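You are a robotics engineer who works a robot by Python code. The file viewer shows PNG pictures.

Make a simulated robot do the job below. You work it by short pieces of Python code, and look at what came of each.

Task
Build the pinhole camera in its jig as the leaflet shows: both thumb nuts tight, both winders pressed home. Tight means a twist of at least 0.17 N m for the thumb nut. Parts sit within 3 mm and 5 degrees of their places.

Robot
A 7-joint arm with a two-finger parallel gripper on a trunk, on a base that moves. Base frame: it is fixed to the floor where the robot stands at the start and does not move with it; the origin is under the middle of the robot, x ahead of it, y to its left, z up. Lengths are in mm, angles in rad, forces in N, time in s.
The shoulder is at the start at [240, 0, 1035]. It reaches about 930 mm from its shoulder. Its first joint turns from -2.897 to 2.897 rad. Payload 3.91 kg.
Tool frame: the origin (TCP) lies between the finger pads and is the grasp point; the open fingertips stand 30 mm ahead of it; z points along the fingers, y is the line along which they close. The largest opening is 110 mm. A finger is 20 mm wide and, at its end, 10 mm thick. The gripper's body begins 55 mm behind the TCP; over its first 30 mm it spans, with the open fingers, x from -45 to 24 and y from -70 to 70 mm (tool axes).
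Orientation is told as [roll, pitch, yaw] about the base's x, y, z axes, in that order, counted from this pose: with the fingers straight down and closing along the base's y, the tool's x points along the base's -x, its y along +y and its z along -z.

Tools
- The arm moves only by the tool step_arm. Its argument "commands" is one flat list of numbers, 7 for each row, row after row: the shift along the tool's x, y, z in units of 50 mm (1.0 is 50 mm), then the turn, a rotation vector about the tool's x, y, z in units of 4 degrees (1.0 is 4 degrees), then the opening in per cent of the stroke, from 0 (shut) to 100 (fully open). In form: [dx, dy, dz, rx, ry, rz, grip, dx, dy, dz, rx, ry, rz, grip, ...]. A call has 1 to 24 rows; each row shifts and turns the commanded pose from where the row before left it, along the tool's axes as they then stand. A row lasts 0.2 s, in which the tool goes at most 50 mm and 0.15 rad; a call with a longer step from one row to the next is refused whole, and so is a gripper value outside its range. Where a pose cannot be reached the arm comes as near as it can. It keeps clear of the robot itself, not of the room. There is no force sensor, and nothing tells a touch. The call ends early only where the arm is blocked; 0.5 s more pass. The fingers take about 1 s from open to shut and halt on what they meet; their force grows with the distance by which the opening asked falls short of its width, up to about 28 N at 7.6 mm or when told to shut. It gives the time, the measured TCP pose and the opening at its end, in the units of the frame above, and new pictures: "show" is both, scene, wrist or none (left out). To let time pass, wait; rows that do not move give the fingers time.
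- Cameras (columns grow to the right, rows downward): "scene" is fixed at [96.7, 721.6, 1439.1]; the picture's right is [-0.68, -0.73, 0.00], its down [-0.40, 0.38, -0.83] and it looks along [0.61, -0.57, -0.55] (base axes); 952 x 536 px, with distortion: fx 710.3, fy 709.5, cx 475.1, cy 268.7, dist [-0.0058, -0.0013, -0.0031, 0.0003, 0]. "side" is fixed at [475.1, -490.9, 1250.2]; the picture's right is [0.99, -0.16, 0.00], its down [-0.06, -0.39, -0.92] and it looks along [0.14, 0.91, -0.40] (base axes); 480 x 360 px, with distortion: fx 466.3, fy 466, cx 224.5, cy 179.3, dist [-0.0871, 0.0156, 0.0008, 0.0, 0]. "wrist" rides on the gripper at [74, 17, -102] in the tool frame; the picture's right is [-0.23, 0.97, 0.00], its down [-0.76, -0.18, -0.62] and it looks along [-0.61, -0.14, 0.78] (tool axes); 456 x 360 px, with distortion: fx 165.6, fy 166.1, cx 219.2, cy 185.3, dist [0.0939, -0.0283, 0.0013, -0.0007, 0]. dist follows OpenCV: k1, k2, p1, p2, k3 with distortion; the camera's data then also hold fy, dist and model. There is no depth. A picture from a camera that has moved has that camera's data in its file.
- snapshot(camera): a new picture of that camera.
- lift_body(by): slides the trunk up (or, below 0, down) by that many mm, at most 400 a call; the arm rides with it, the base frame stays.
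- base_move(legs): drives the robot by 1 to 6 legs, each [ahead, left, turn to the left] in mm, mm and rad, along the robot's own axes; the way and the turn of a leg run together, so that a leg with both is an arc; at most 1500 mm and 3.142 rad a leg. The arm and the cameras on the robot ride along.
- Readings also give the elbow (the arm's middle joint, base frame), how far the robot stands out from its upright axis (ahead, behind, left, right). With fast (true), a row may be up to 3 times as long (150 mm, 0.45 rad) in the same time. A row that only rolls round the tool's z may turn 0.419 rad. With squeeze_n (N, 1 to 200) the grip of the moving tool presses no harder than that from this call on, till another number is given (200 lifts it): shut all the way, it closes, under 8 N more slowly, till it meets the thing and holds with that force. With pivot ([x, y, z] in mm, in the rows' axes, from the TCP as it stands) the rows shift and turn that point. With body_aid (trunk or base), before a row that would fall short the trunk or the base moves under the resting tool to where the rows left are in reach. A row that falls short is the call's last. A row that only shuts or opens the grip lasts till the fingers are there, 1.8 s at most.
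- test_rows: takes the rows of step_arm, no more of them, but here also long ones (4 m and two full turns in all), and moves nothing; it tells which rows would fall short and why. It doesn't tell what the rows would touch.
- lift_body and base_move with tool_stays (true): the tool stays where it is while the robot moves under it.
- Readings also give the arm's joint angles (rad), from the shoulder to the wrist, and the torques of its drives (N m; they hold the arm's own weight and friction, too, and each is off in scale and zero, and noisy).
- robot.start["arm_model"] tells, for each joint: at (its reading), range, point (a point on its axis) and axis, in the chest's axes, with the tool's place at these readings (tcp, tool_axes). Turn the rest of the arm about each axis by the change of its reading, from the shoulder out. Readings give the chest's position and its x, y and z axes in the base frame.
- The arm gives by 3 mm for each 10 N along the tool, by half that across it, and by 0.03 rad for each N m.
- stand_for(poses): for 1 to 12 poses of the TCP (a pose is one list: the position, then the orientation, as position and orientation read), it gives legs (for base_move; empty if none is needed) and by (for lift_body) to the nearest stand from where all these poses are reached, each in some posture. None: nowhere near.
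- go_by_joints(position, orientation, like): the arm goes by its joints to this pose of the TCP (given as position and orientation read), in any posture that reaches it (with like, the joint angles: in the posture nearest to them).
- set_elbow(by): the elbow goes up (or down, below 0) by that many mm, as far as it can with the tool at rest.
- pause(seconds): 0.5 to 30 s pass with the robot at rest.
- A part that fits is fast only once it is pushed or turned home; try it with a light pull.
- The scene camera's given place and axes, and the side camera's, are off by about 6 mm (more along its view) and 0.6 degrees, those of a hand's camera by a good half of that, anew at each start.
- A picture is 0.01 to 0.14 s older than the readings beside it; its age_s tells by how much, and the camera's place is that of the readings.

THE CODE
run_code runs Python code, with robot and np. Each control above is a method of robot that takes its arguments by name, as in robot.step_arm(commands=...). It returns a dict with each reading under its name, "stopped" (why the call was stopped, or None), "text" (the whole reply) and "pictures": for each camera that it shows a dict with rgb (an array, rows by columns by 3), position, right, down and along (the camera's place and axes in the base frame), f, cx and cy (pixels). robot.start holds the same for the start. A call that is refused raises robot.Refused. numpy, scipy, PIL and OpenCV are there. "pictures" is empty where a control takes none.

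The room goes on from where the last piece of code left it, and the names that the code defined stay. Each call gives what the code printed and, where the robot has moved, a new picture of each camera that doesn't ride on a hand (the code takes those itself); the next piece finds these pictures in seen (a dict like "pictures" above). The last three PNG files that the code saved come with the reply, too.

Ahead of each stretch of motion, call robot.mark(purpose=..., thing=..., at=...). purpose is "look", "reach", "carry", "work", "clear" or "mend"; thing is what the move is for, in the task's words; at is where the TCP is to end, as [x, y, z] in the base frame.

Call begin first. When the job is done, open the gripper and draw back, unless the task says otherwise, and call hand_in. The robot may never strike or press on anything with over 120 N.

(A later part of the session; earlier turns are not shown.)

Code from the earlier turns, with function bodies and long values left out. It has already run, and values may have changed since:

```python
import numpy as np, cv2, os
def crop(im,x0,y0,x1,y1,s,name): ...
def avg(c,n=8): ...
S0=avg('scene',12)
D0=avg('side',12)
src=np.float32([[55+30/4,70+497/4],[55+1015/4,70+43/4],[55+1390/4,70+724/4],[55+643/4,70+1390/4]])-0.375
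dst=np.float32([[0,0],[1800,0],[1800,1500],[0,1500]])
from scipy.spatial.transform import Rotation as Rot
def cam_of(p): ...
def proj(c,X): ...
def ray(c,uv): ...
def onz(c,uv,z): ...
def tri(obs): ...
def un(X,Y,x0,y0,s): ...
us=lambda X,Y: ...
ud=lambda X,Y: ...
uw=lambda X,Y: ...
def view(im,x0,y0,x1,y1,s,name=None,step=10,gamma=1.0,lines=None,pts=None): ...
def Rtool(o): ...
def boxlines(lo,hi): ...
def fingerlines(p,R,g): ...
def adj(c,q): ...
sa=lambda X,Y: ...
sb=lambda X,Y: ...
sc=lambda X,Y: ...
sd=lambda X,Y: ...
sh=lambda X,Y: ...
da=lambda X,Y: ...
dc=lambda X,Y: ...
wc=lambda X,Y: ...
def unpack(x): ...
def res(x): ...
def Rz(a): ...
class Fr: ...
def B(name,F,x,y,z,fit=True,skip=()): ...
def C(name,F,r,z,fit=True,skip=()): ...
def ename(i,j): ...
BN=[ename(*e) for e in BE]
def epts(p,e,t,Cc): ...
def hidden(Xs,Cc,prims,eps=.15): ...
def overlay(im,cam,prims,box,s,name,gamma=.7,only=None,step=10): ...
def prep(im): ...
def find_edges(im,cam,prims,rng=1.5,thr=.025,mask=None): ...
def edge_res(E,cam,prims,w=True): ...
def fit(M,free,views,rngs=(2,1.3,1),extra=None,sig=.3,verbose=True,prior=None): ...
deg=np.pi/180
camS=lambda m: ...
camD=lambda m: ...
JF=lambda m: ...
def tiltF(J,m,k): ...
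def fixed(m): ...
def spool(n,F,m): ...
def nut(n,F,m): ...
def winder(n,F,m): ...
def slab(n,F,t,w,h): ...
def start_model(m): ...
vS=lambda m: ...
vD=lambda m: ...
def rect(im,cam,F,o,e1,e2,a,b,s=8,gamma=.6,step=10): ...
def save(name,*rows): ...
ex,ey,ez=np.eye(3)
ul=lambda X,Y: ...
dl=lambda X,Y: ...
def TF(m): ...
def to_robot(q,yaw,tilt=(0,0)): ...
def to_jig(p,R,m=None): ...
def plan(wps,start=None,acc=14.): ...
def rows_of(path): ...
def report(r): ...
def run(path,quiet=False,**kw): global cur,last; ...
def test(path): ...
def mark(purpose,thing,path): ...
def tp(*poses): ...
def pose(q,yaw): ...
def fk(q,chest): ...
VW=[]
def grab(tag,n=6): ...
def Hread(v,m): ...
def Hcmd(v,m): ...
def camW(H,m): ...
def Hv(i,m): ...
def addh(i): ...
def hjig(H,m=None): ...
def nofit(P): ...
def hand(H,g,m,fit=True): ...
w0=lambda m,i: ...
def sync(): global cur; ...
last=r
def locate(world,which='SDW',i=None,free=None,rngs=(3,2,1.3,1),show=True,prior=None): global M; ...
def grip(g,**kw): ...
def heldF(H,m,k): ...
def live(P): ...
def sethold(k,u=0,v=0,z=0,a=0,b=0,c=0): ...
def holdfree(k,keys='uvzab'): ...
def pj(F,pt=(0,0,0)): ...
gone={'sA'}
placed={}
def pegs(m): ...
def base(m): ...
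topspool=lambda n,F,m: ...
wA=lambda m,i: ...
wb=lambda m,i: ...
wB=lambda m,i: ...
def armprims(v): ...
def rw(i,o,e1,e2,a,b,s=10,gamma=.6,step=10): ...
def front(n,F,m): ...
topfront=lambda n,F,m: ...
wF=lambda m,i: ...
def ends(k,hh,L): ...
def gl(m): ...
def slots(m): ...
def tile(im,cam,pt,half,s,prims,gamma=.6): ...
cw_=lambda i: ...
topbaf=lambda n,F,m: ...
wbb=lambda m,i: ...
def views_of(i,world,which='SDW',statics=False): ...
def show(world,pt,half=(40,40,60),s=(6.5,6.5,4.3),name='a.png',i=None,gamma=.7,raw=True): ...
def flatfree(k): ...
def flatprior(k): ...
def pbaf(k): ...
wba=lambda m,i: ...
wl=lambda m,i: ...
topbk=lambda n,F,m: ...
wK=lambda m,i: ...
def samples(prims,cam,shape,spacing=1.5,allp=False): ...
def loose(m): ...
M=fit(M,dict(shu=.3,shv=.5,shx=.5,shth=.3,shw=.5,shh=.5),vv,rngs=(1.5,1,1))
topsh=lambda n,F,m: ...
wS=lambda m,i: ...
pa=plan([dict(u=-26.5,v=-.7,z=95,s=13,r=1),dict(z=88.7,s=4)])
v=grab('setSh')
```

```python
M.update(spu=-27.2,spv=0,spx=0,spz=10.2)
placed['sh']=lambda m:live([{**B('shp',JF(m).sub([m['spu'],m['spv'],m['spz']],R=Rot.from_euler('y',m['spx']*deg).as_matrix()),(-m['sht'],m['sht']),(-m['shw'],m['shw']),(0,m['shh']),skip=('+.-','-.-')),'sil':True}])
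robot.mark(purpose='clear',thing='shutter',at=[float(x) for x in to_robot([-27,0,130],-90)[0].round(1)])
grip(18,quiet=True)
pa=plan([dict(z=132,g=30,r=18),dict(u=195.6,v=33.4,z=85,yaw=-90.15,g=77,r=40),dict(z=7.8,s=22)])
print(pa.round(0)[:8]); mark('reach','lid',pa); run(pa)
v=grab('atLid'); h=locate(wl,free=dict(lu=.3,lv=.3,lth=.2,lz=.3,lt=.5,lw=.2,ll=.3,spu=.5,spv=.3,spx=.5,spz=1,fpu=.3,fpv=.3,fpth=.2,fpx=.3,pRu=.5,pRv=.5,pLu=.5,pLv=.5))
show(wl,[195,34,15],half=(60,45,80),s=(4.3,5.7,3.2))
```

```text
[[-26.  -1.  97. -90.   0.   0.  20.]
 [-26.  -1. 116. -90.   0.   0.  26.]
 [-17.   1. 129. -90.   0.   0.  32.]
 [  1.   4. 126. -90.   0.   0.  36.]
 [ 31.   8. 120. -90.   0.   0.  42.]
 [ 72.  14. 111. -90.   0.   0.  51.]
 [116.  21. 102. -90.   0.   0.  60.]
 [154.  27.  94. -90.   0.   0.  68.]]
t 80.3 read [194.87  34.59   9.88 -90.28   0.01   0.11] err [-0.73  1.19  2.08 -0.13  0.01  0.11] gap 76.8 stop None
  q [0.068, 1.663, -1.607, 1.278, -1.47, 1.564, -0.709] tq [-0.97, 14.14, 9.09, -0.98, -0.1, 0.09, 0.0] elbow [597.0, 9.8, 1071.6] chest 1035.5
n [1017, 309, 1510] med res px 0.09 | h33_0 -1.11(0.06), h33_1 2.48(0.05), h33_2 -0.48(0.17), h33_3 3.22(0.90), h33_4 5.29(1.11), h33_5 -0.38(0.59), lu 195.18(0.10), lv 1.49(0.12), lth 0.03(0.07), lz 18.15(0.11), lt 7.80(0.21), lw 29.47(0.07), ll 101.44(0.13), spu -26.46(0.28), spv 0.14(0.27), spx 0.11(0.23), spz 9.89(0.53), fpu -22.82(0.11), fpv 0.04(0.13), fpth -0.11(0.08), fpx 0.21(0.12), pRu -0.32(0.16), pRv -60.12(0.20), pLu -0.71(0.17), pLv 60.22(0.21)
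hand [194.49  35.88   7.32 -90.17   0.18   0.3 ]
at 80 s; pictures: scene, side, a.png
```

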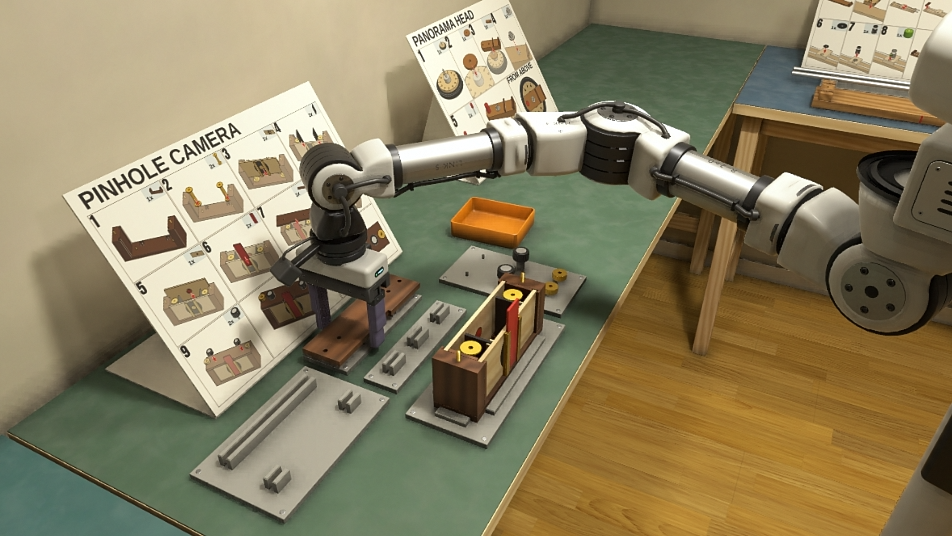

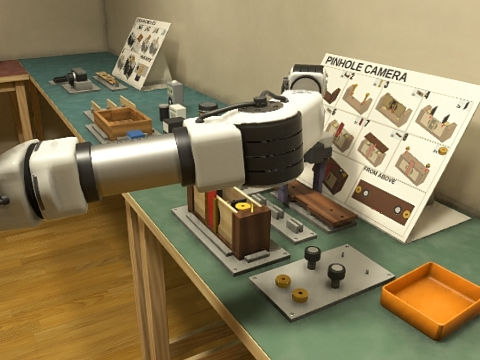

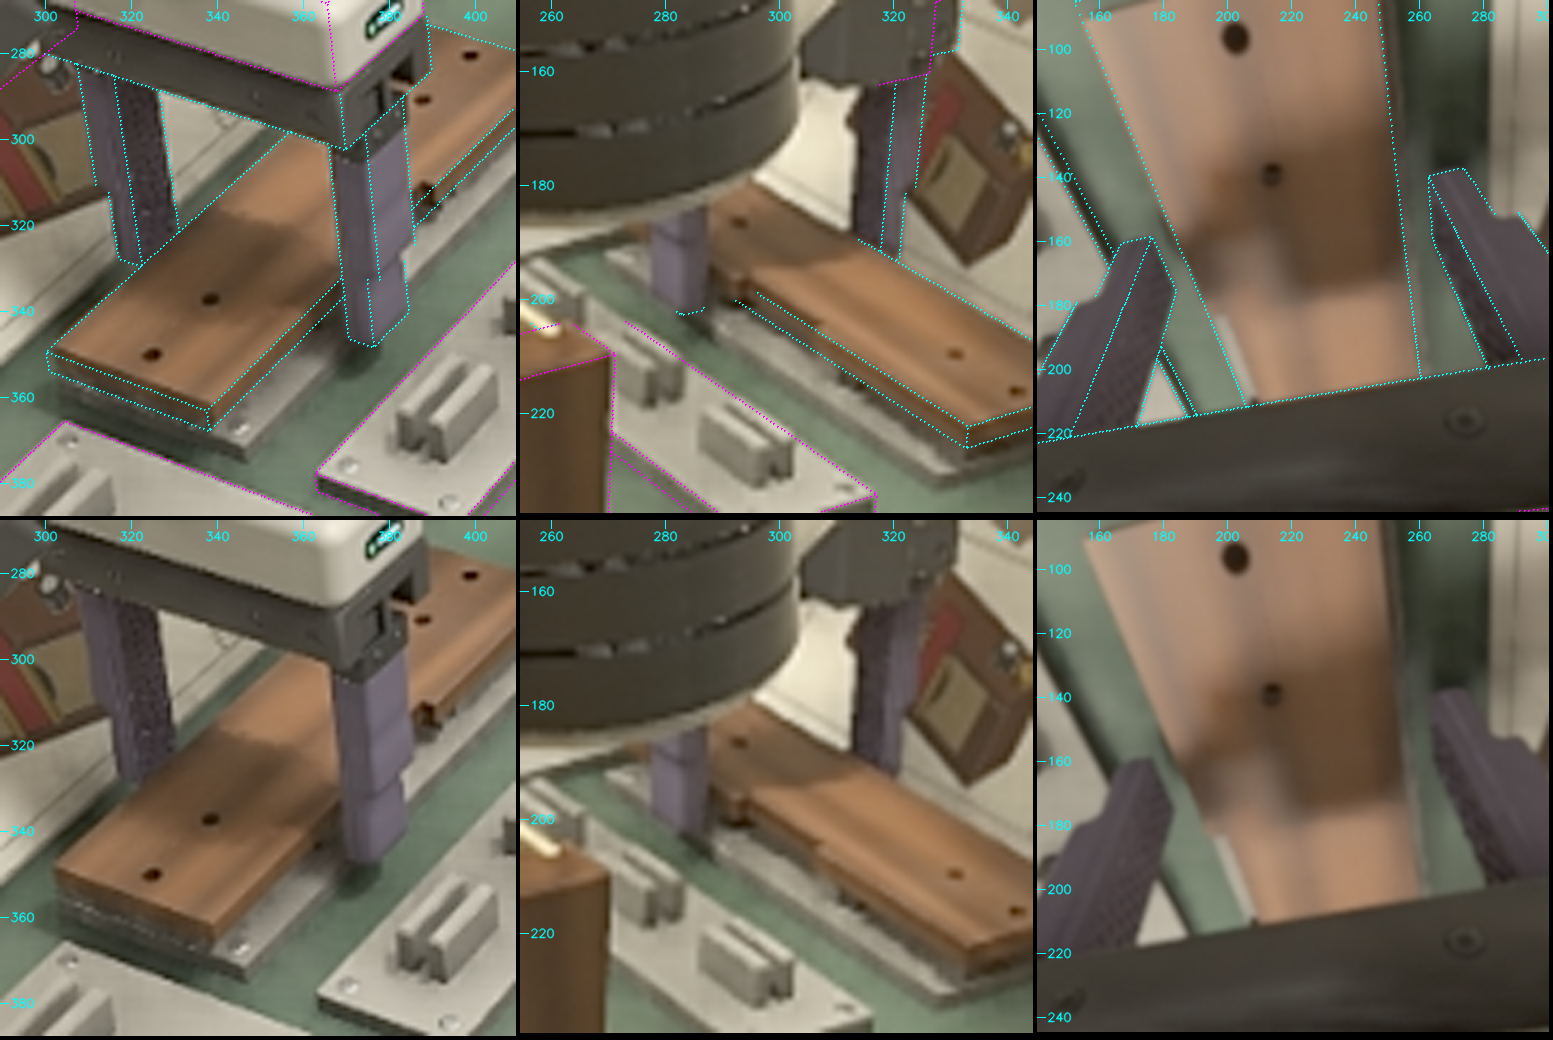

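```python
M.update(ll=99.93,lv=0,lu=195.1,lth=0,hr=2.9,hv1=90,hv2=60,nd=4.8,nw=21)
def lid(n,F,m):
    P=[B(n,F,(-m['lw']+m['nd'],m['lw']),(-m['ll'],m['ll']),(-m['lt'],0),skip=('-.+','-.-','-+.','--.'))]
    for s_ in (1,-1):
        P.append(B(n,F,(-m['lw'],-m['lw']+m['nd']+.4),(s_*m['nw'],s_*m['ll']),(-m['lt'],0),skip=('+.+','+.-','++.','+-.')))
        for hv in ('hv1','hv2'): P.append({**C(n+'h',F.sub([0,s_*m[hv],0]),m['hr'],(0,.02),skip=('bot','s1','s2')),'ghost':True})
    P.append({**B(n,F,(-m['lw']+m['nd']-.01,-m['lw']+m['nd']),(-m['nw'],m['nw']),(-.02,0),skip=[b for b in BN if b!='-.+']),'ghost':True})
    return P
_loose3=loose
def loose(m):
    D=_loose3(m); D['lid']=lid('lid',JF(m).sub([m['lu'],m['lv'],m['lz']],m['lth']*deg),m); return D
wl=lambda m,i:[{**p,'live':True} if p['n'].startswith('lid') else p for p in base(m)]
i33=len(VW)-1
for k in range(6): M['h%d_%d'%(i33,k)]=0.
M['h%d_0'%i33]=-1;M['h%d_1'%i33]=1.5
h=locate(wl,rngs=(3,2,1.5,1))
v32=lambda m:(VW[32]['S'],camS(m),[p for p in loose(m)['lid']])
M=fit(M,{**dict(lu=.3,lv=.3,lth=.2,lz=.3,lt=.5,lw=.2,hr=.5,hv1=.3,hv2=.3,nd=.5,nw=.5),**addh(i33)},views_of(i33,wl)+[v32],rngs=(1.3,1,1)); print(hjig(Hv(i33,M)).round(2))
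show(wl,[195,40,15],half=(60,45,80),s=(4.3,5.7,3.2),raw=False)
```

```text
n [1033, 331, 1606] med res px 0.09 | h33_0 -1.12(0.05), h33_1 2.54(0.03), h33_2 -0.46(0.15), h33_3 2.92(0.73), h33_4 4.97(0.96), h33_5 0.02(0.45)
hand [194.48  35.94   7.34 -90.15   0.17   0.28]
n [1036, 331, 1612, 287] med res px 0.08 | lu 195.11(0.07), lv -0.05(0.06), lth 0.02(0.04), lz 18.19(0.08), lt 7.62(0.15), lw 29.50(0.05), hr 2.86(0.06), hv1 90.01(0.10), hv2 60.01(0.16), nd 5.12(0.13), nw 21.19(0.37), h33_0 -1.11(0.06), h33_1 2.53(0.04), h33_2 -0.48(0.15), h33_3 3.10(0.83), h33_4 5.29(0.99), h33_5 -0.03(0.54)
[194.49  35.93   7.32 -90.15   0.18   0.3 ]
at 80 s; pictures: a.png
```

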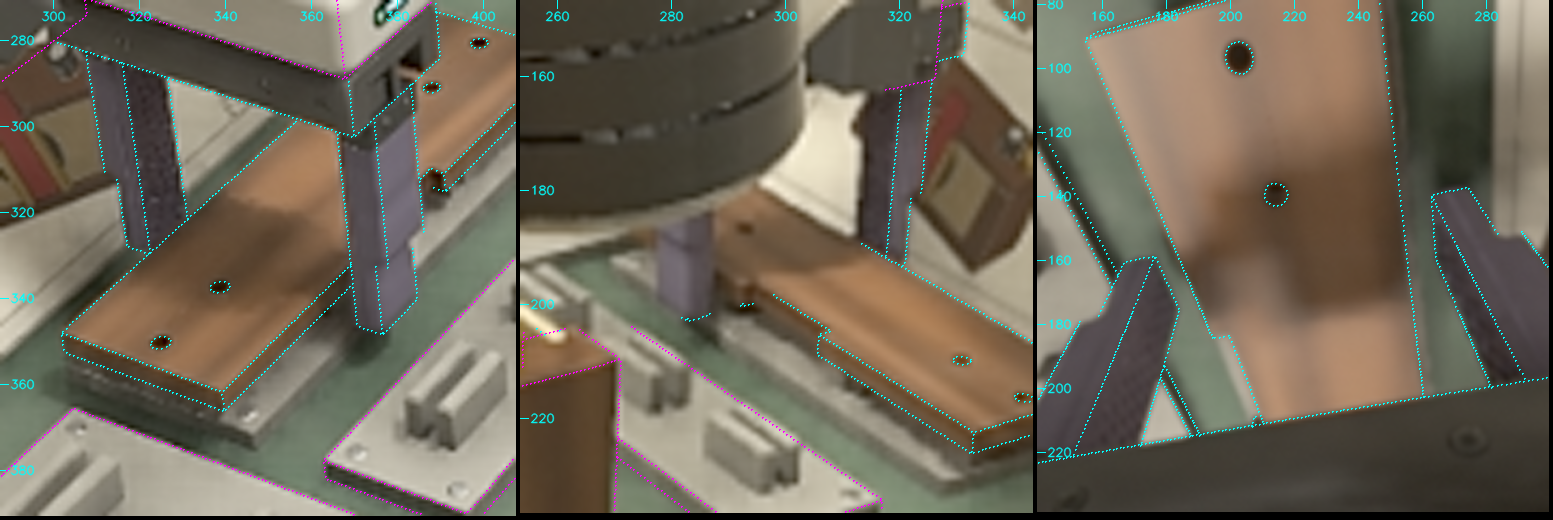

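```python
grip(0,quiet=True); print(last['finger_gap'])
pa=plan([dict(z=24,s=14,r=4),dict(z=114,r=50,s=40),dict(u=3.6,v=35.3,z=110,r=8,s=40),dict(z=98,s=8)])
print(len(pa)); mark('carry','lid',pa); run(pa)
gone.add('lid'); sethold('lid',0,-35.95,10.9)
wL=lambda m,i:base(m)+live(lid('lid',heldF(Hv(i,m),m,'lid'),m))
v=grab('hovLid'); h=locate(wL,free=holdfree('lid','uvzabc'),rngs=(4,3,2,1.3,1))
def holes():
    F=heldF(Hv(len(VW)-1,M),M,'lid'); print('lid',pj(F),'holes underside L',pj(F,[0,90,-M['lt']])[:3],'R',pj(F,[0,-90,-M['lt']])[:3]); return F
holes()
show(wL,[0,10,100],half=(70,60,100),s=(3.7,4.3,2.6))
```

```text
58.0
12
t 84.4 read [  4.92  36.3  100.19 -90.28   0.13   0.11] err [ 1.32  1.    2.19 -0.13  0.13  0.11] gap 58.0 stop None
  q [0.36, 1.813, -1.388, 1.983, -1.272, 1.635, -0.262] tq [-1.01, 10.31, 9.13, -2.65, -0.12, 0.12, 0.11] elbow [577.8, -90.6, 1125.9] chest 1034.6
n [780, 212, 1324] med res px 0.11 | h34_0 0.58(0.06), h34_1 1.18(0.07), h34_2 0.66(0.13), h34_3 5.72(0.83), h34_4 3.17(0.49), h34_5 0.92(0.49), lid_u 0.03(0.07), lid_v -36.12(0.05), lid_z 11.37(0.17), lid_a -0.39(0.10), lid_b -0.27(0.23), lid_c 0.09(0.06)
hand [  4.18  36.48  98.66 -90.1    0.33   0.18]
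lid [  4.18   0.3  109.82  -0.06  -0.09  -0.  ] holes underside L [  4.2   90.29 102.1 ] R [  4.19 -89.71 102.29]
at 84 s; pictures: scene, side, a.png
```

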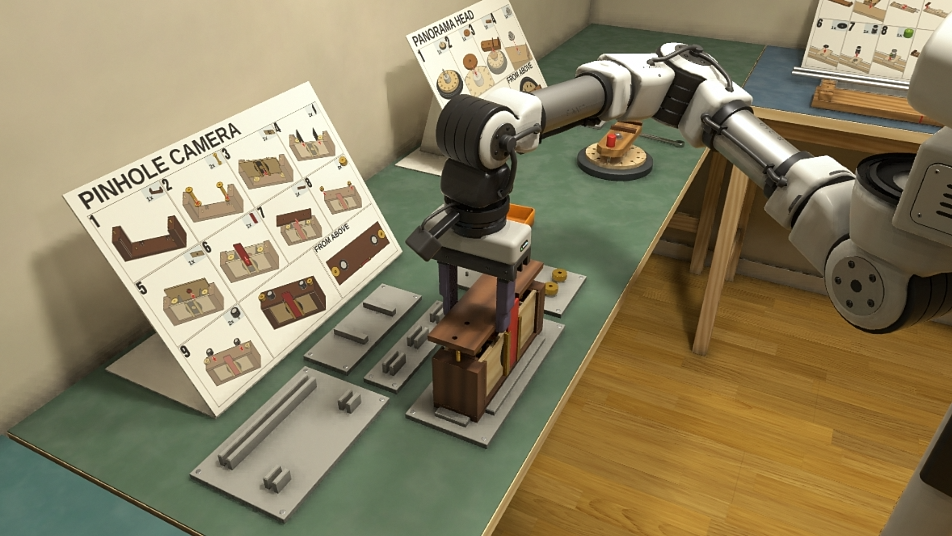

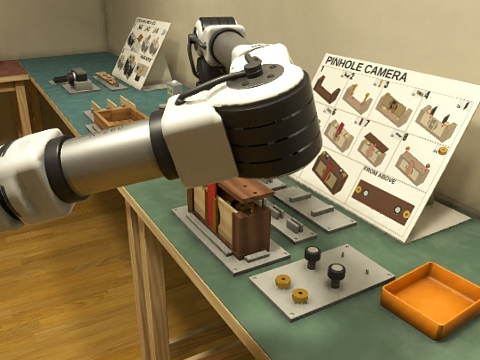

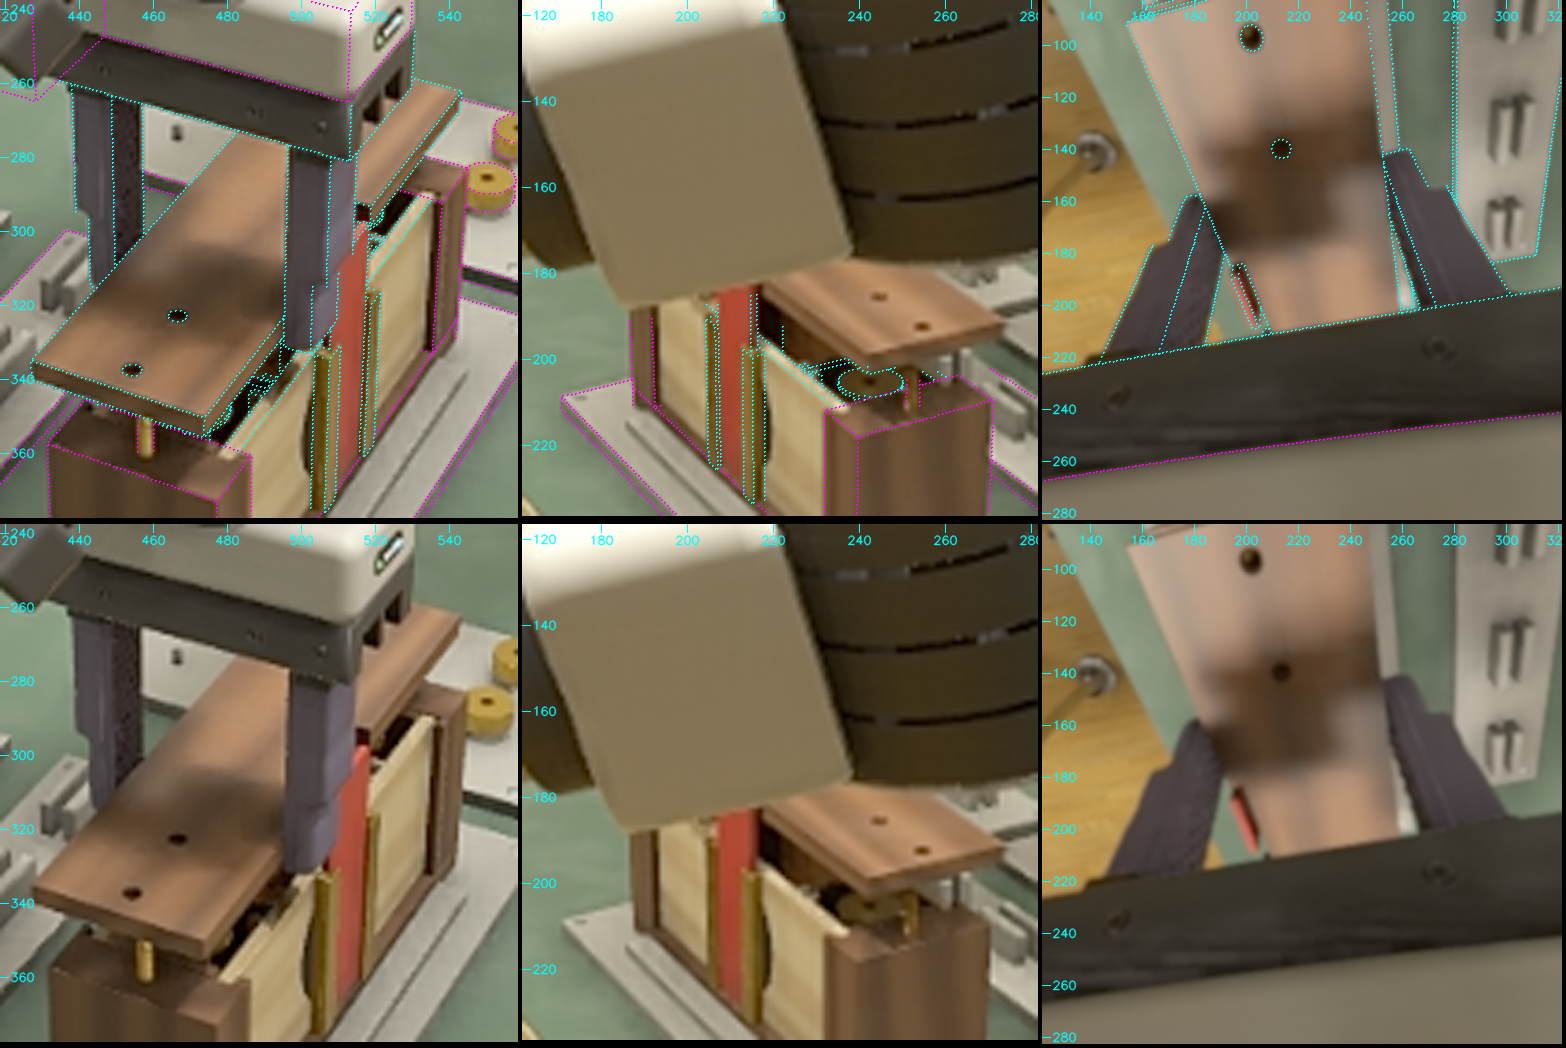

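```python
pa=plan([dict(u=.1,v=35.1,z=96,s=4,r=1.5),dict(z=92,s=3)])
mark('carry','lid',pa); run(pa)
v=grab('hovLid2'); v['maskD']=lambda q:q[:,1]>190; h=locate(wL,free=holdfree('lid','uvzabc'),rngs=(2,1.3,1)); F=holes()
show(wL,[0,80,95],half=(30,60,40),s=(8.6,4.3,6.5),raw=False)
```

```text
t 85.4 read [  0.13  35.33  92.18 -90.28   0.01   0.11] err [ 0.03  0.23  0.18 -0.13  0.01  0.11] gap 58.0 stop None
  q [0.365, 1.806, -1.398, 2.002, -1.281, 1.625, -0.25] tq [0.21, 10.04, 9.01, -2.46, -0.12, 0.1, -0.01] elbow [579.3, -94.2, 1122.2] chest 1034.6
n [682, 260, 1133] med res px 0.11 | h35_0 0.28(0.06), h35_1 0.42(0.11), h35_2 -0.78(0.14), h35_3 -2.94(1.07), h35_4 3.38(0.52), h35_5 -0.29(0.76), lid_u -0.02(0.07), lid_v -36.04(0.05), lid_z 11.13(0.15), lid_a -0.25(0.09), lid_b -0.31(0.21), lid_c 0.01(0.06)
hand [  0.38  35.52  91.22 -90.17  -0.17   0.19]
lid [  0.29  -0.49 102.46  -0.42  -0.12  -0.16] holes underside L [ 0.56 89.45 94.18] R [  0.06 -90.54  95.5 ]
at 85 s; pictures: scene, side, a.png
```

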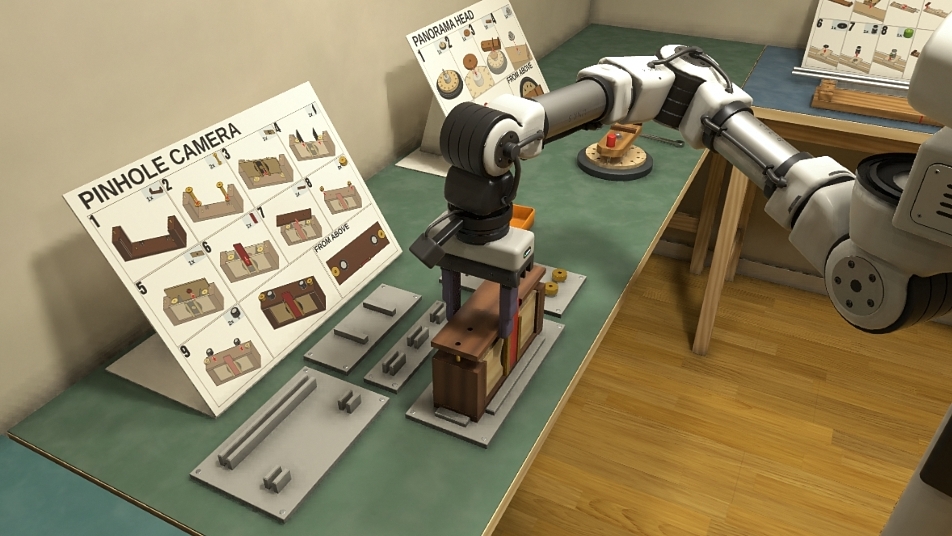

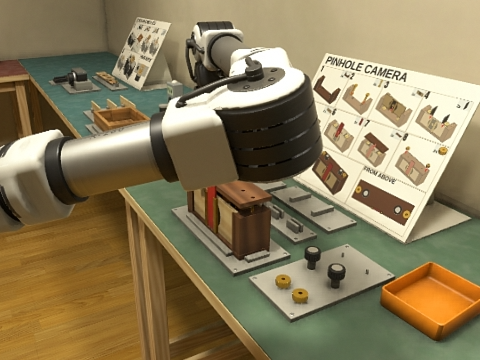

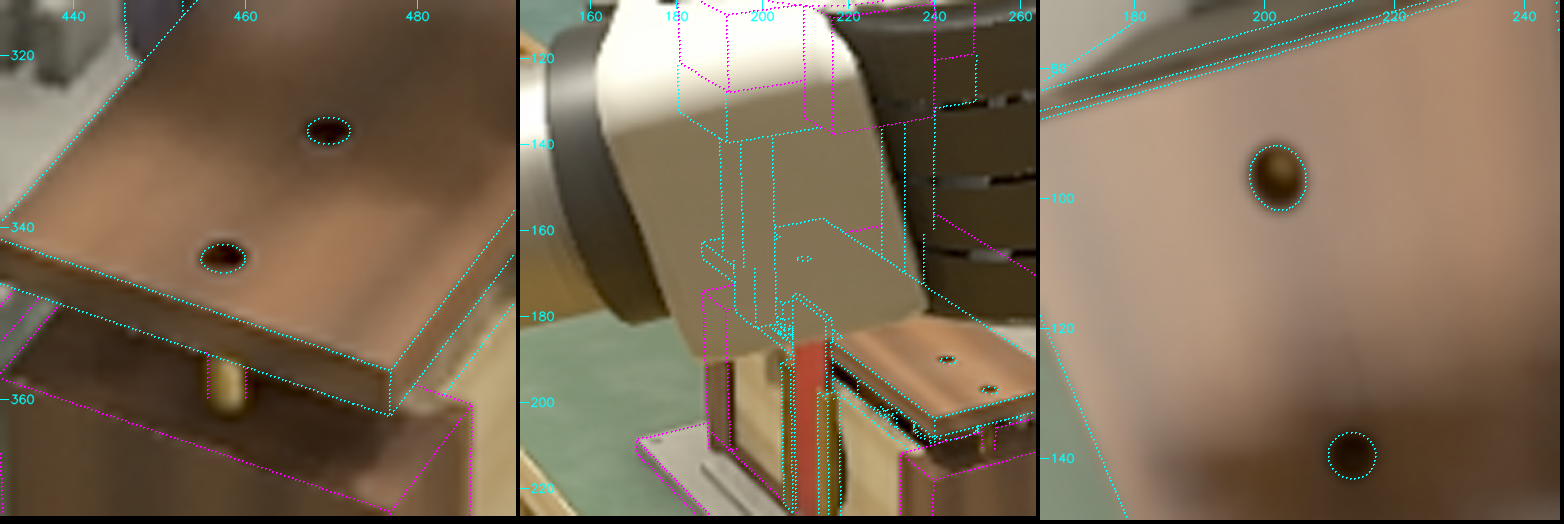

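```python
pa=plan([dict(u=-.05,v=35.55,tu=.25,yaw=-90.05,z=90.3,s=2,r=.5),dict(z=85,s=2.5,r=.5),dict(z=75,s=4)])
mark('carry','lid',pa); run(pa)
v=grab('setLid'); h=locate(wL,free=holdfree('lid','uvzabc'),rngs=(3,2,1.3,1)); F=holes()
show(wL,[0,10,85],half=(70,50,100),s=(3.7,5.2,2.6))
```

```text
t 86.9 read [ -0.31  34.97  76.18 -90.28   0.01   0.11] err [-0.26 -0.58  1.18 -0.23 -0.24  0.11] gap 58.0 stop None
  q [0.365, 1.789, -1.428, 2.018, -1.311, 1.602, -0.244] tq [-1.13, 9.75, 8.35, -2.64, -0.2, -0.1, -0.01] elbow [580.7, -93.1, 1116.6] chest 1034.6
n [589, 153, 1320] med res px 0.10 | h36_0 -0.29(0.05), h36_1 1.07(0.07), h36_2 0.28(0.13), h36_3 -1.10(0.86), h36_4 2.29(0.52), h36_5 -1.15(0.48), lid_u 0.14(0.08), lid_v -36.09(0.05), lid_z 11.04(0.17), lid_a -0.22(0.10), lid_b -0.15(0.27), lid_c 0.15(0.06)
hand [ -0.34  36.62  75.28 -90.12   0.19   0.13]
lid [-0.25  0.5  86.2  -0.03 -0.02  0.04] holes underside L [-0.3  90.49 78.52] R [ -0.19 -89.51  78.63]
at 87 s; pictures: scene, side, a.png
```

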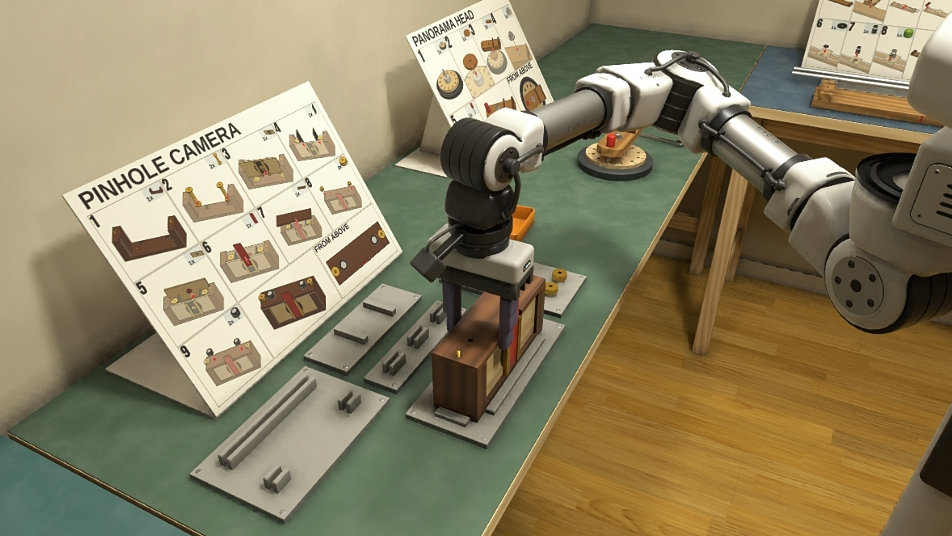

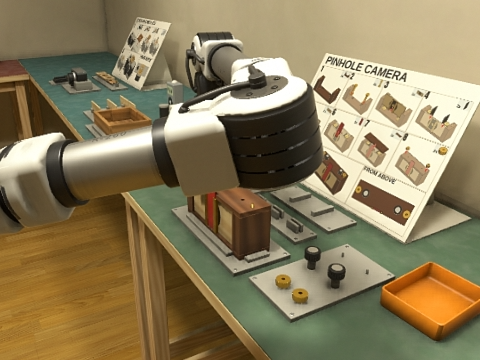

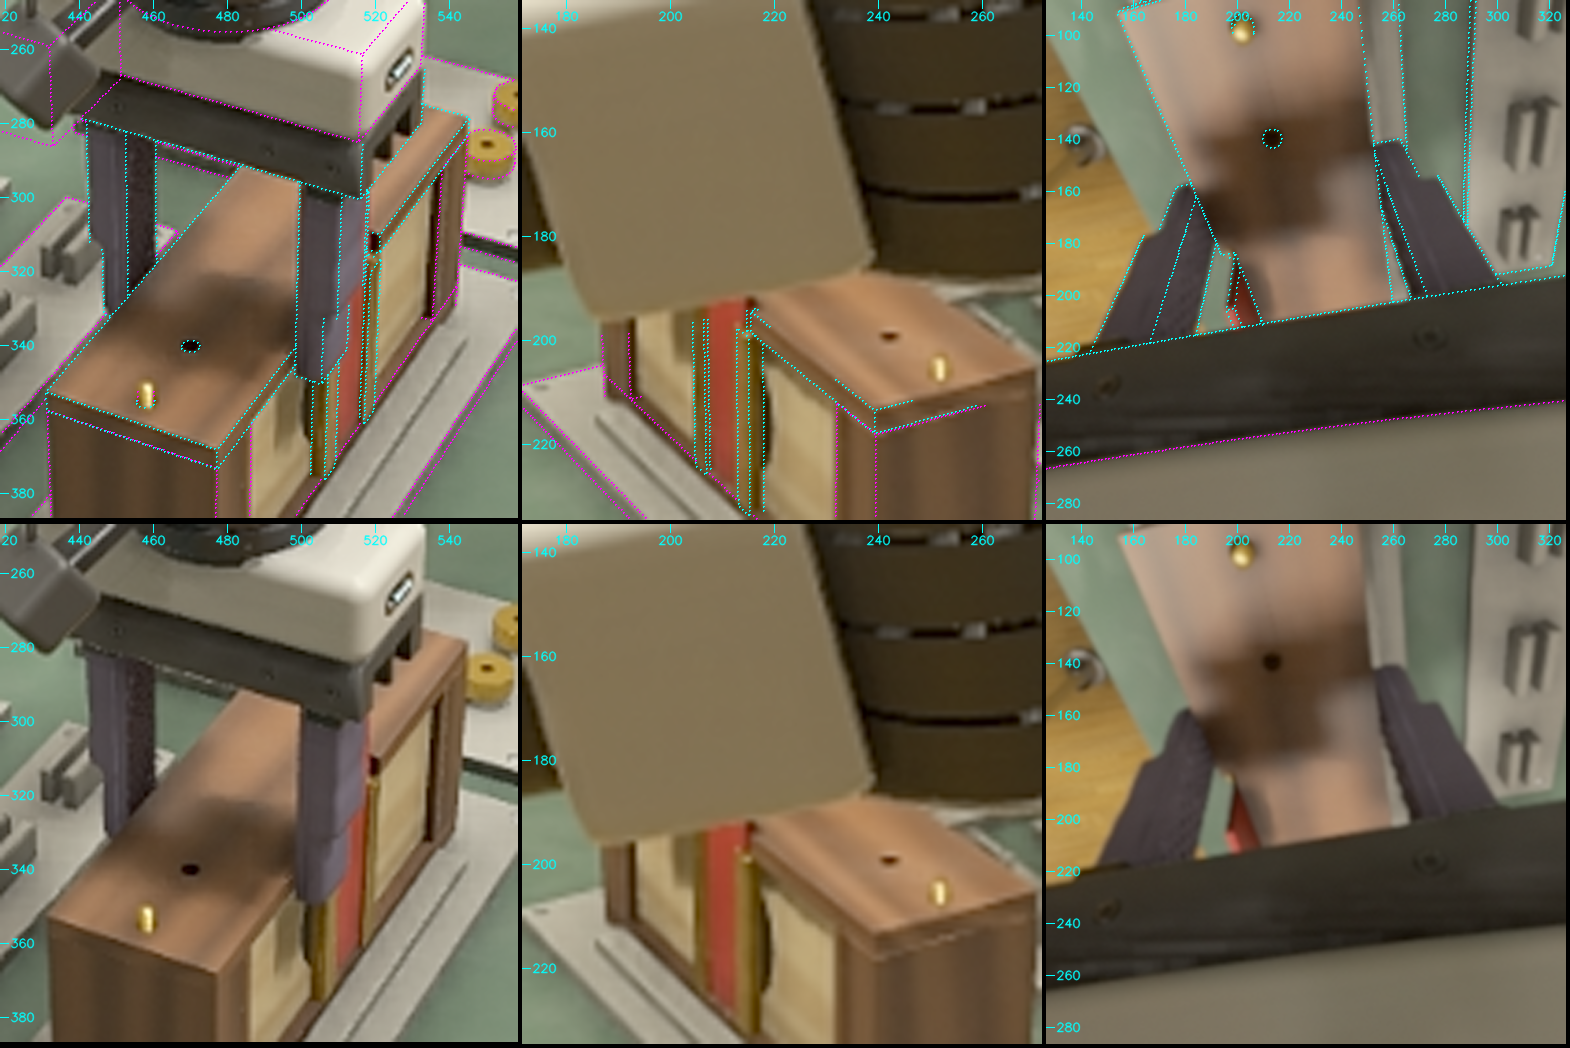

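```python
pr=sum([loose(M)[k] for k in('n1','n2','w1','w2')],[])
a=view(D0['f32'],268,240,352,310,11,None,gamma=.7); b=overlay(D0['f32'],camD(M),pr,(268,240,352,310),8,None)
save('a.png',[a,b])
c=view(S0['f32'],540,262,572,300,16,None,gamma=.7); d=view(S0['f32'],505,240,535,278,16,None,gamma=.6)
Hh=cv2.getPerspectiveTransform(src,dst); L=cv2.warpPerspective(S0['rgb'],Hh,(1800,1500),flags=cv2.INTER_CUBIC)
save('b.png',[c,d,cv2.resize(L[1030:1330,60:460],None,fx=1.5,fy=1.5)])
for i in (1,3,6): print(i,VW[i]['tag'])
save('c.png',[view(VW[3]['W'],90,130,200,215,7,None,gamma=.8),view(VW[6]['W'],80,90,190,175,7,None,gamma=.8)])
```

```text
1 hovA
3 gripA
6 atB
at 87 s; pictures: a.png, b.png, c.png
```

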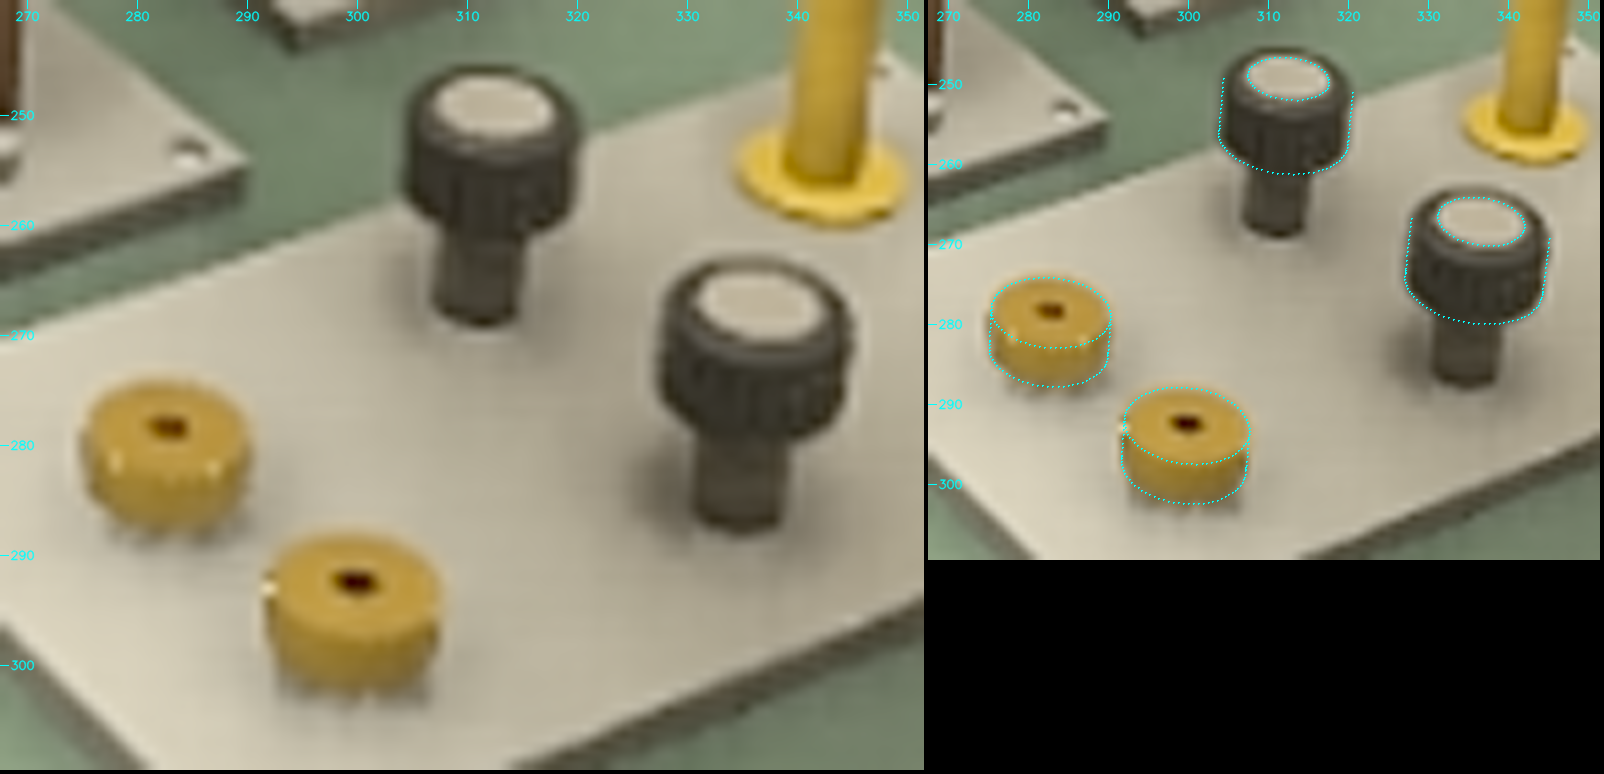

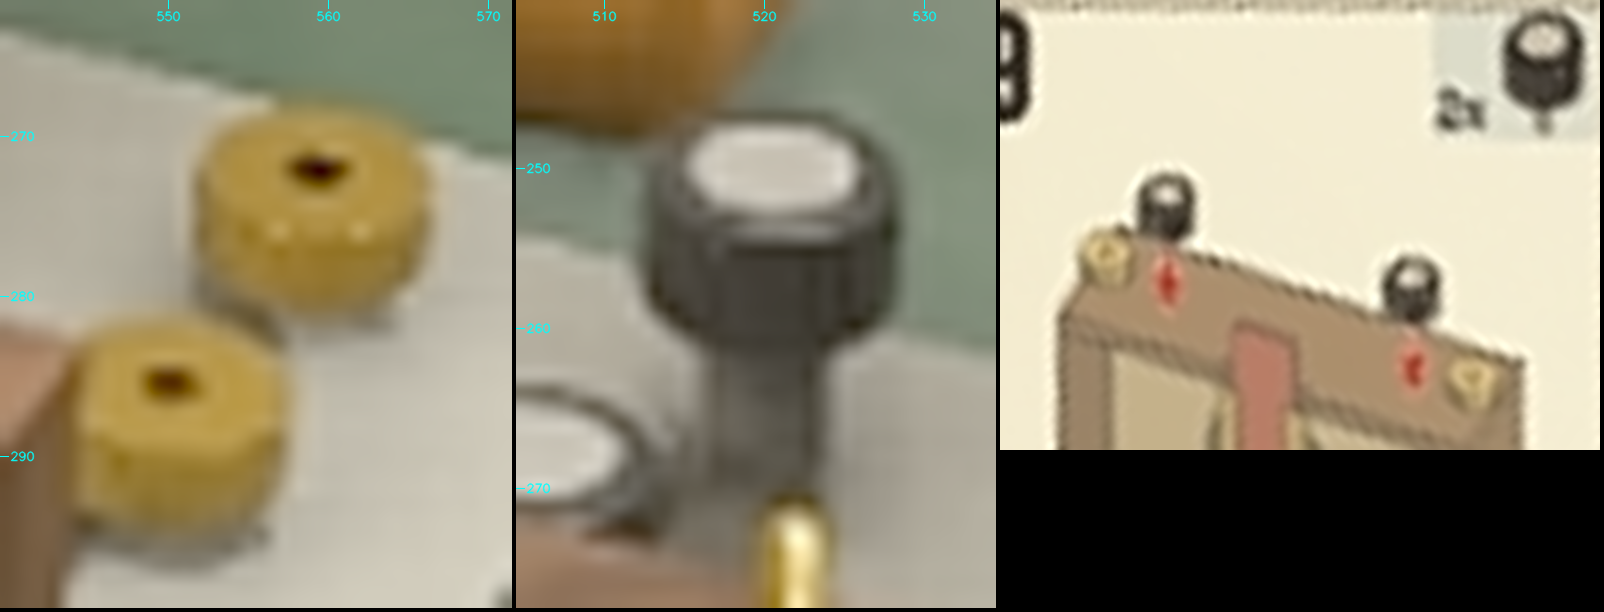

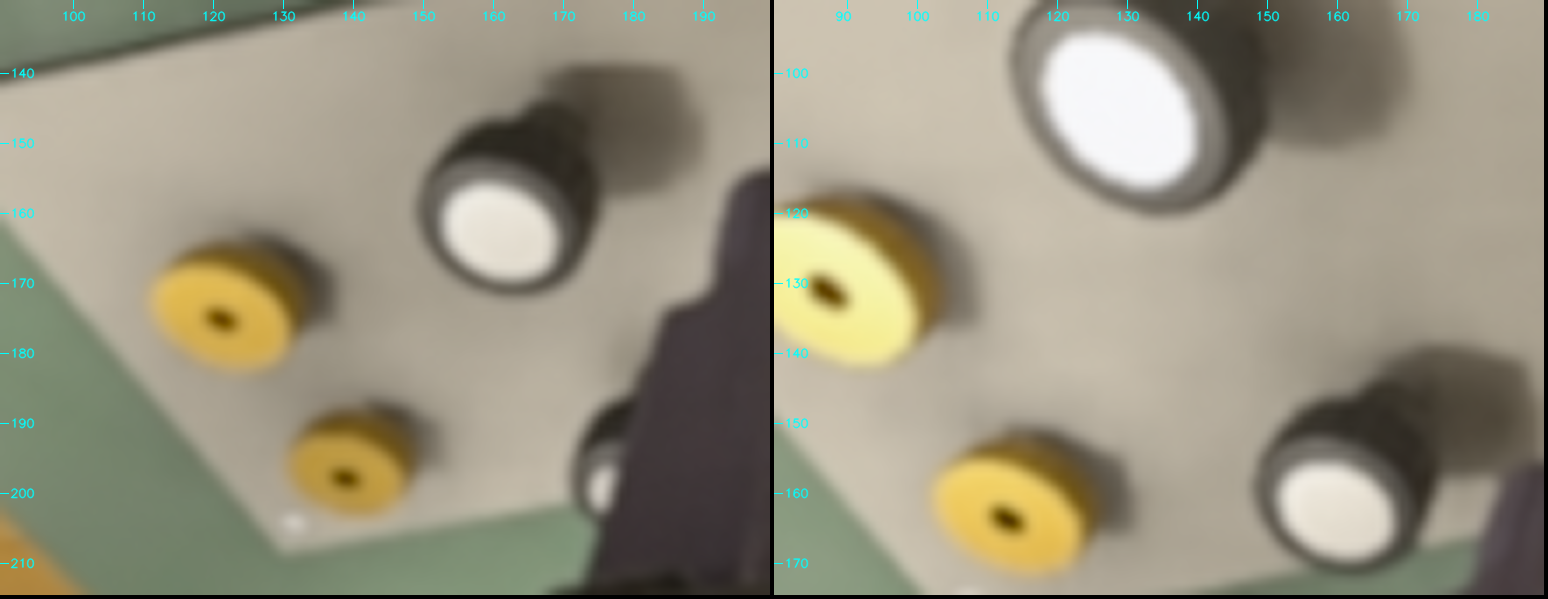

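```python
M.update(lt=7.9,plu=-.25,plv=.4,plz=86.2,plth=0)
placed['lid']=lambda m:live(lid('plid',JF(m).sub([m['plu'],m['plv'],m['plz']],m['plth']*deg),m))
for k in ('sR','sL','ba','bb'): placed.pop(k)
M['sth']=16
def nut(n,F,m): return [C(n,F,m['nr'],(0,m['nz1']-m['nz0'])),{**C(n+'h',F.sub([0,0,m['nz1']-m['nz0']]),2.5,(0,.02),skip=('bot','s1','s2')),'ghost':True}]
robot.mark(purpose='clear',thing='lid',at=[float(x) for x in to_robot([0,35,120],-90)[0].round(1)])
grip(72,quiet=True)
pa=plan([dict(z=126,r=25),dict(u=-5.6,v=-188.6,z=112,yaw=-90.1,tu=0,g=38,r=45),dict(z=5.6,s=25)])
print(pa.round(0)); mark('reach','thumb nut',pa); run(pa)
wn=lambda m,i:[{**p,'live':True} if p['n'][0] in 'nw' else p for p in base(m)]
v=grab('atN1'); h=locate(wn,free=dict(n1u=.4,n1v=.4,n2u=.3,n2v=.3,nr=.2,nz1=.3,plu=.3,plv=.3,plz=.3,plth=.2))
show(wn,[-6,-188,10],half=(35,30,40),s=(7.4,8.6,6.5))
```

```text
[[  -0.   36.   83.  -90.    0.    0.   72.]
 [  -0.   36.  103.  -90.    0.    0.   72.]
 [  -0.   27.  121.  -90.    0.    0.   71.]
 [  -1.    6.  124.  -90.    0.    0.   68.]
 [  -2.  -24.  122.  -90.    0.    0.   63.]
 [  -3.  -66.  120.  -90.    0.    0.   57.]
 [  -4. -109.  117.  -90.    0.    0.   50.]
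 [  -5. -145.  115.  -90.    0.    0.   45.]
 [  -5. -173.  105.  -90.    0.    0.   40.]
 [  -6. -187.   80.  -90.    0.    0.   38.]
 [  -6. -189.   56.  -90.    0.    0.   38.]
 [  -6. -189.   32.  -90.    0.    0.   38.]
 [  -6. -189.   13.  -90.    0.    0.   38.]
 [  -6. -189.    6.  -90.    0.    0.   38.]]
t 91.1 read [  -4.86 -190.48    7.83  -90.05    0.24    0.06] err [ 0.74 -1.88  2.23  0.05  0.24  0.06] gap 37.8 stop None
  q [0.925, 1.614, -1.504, 2.114, -1.494, 1.606, -0.728] tq [-0.76, 10.46, 9.55, -0.27, 0.0, 0.16, 0.08] elbow [485.9, -265.0, 1053.9] chest 1034.7
n [749, 195, 1530] med res px 0.09 | h37_0 1.10(0.04), h37_1 0.03(0.03), h37_2 0.17(0.08), h37_3 3.54(0.78), h37_4 3.13(0.60), h37_5 2.61(0.41), n1u -6.16(0.15), n1v -188.06(0.18), n2u -4.95(0.11), n2v -227.68(0.13), nr 11.01(0.07), nz1 12.15(0.13), plu -0.04(0.06), plv 0.53(0.03), plz 86.10(0.08), plth 0.09(0.05)
hand [  -4.5  -188.57    5.77  -89.95    0.2     0.18]
at 91 s; pictures: scene, side, a.png
```

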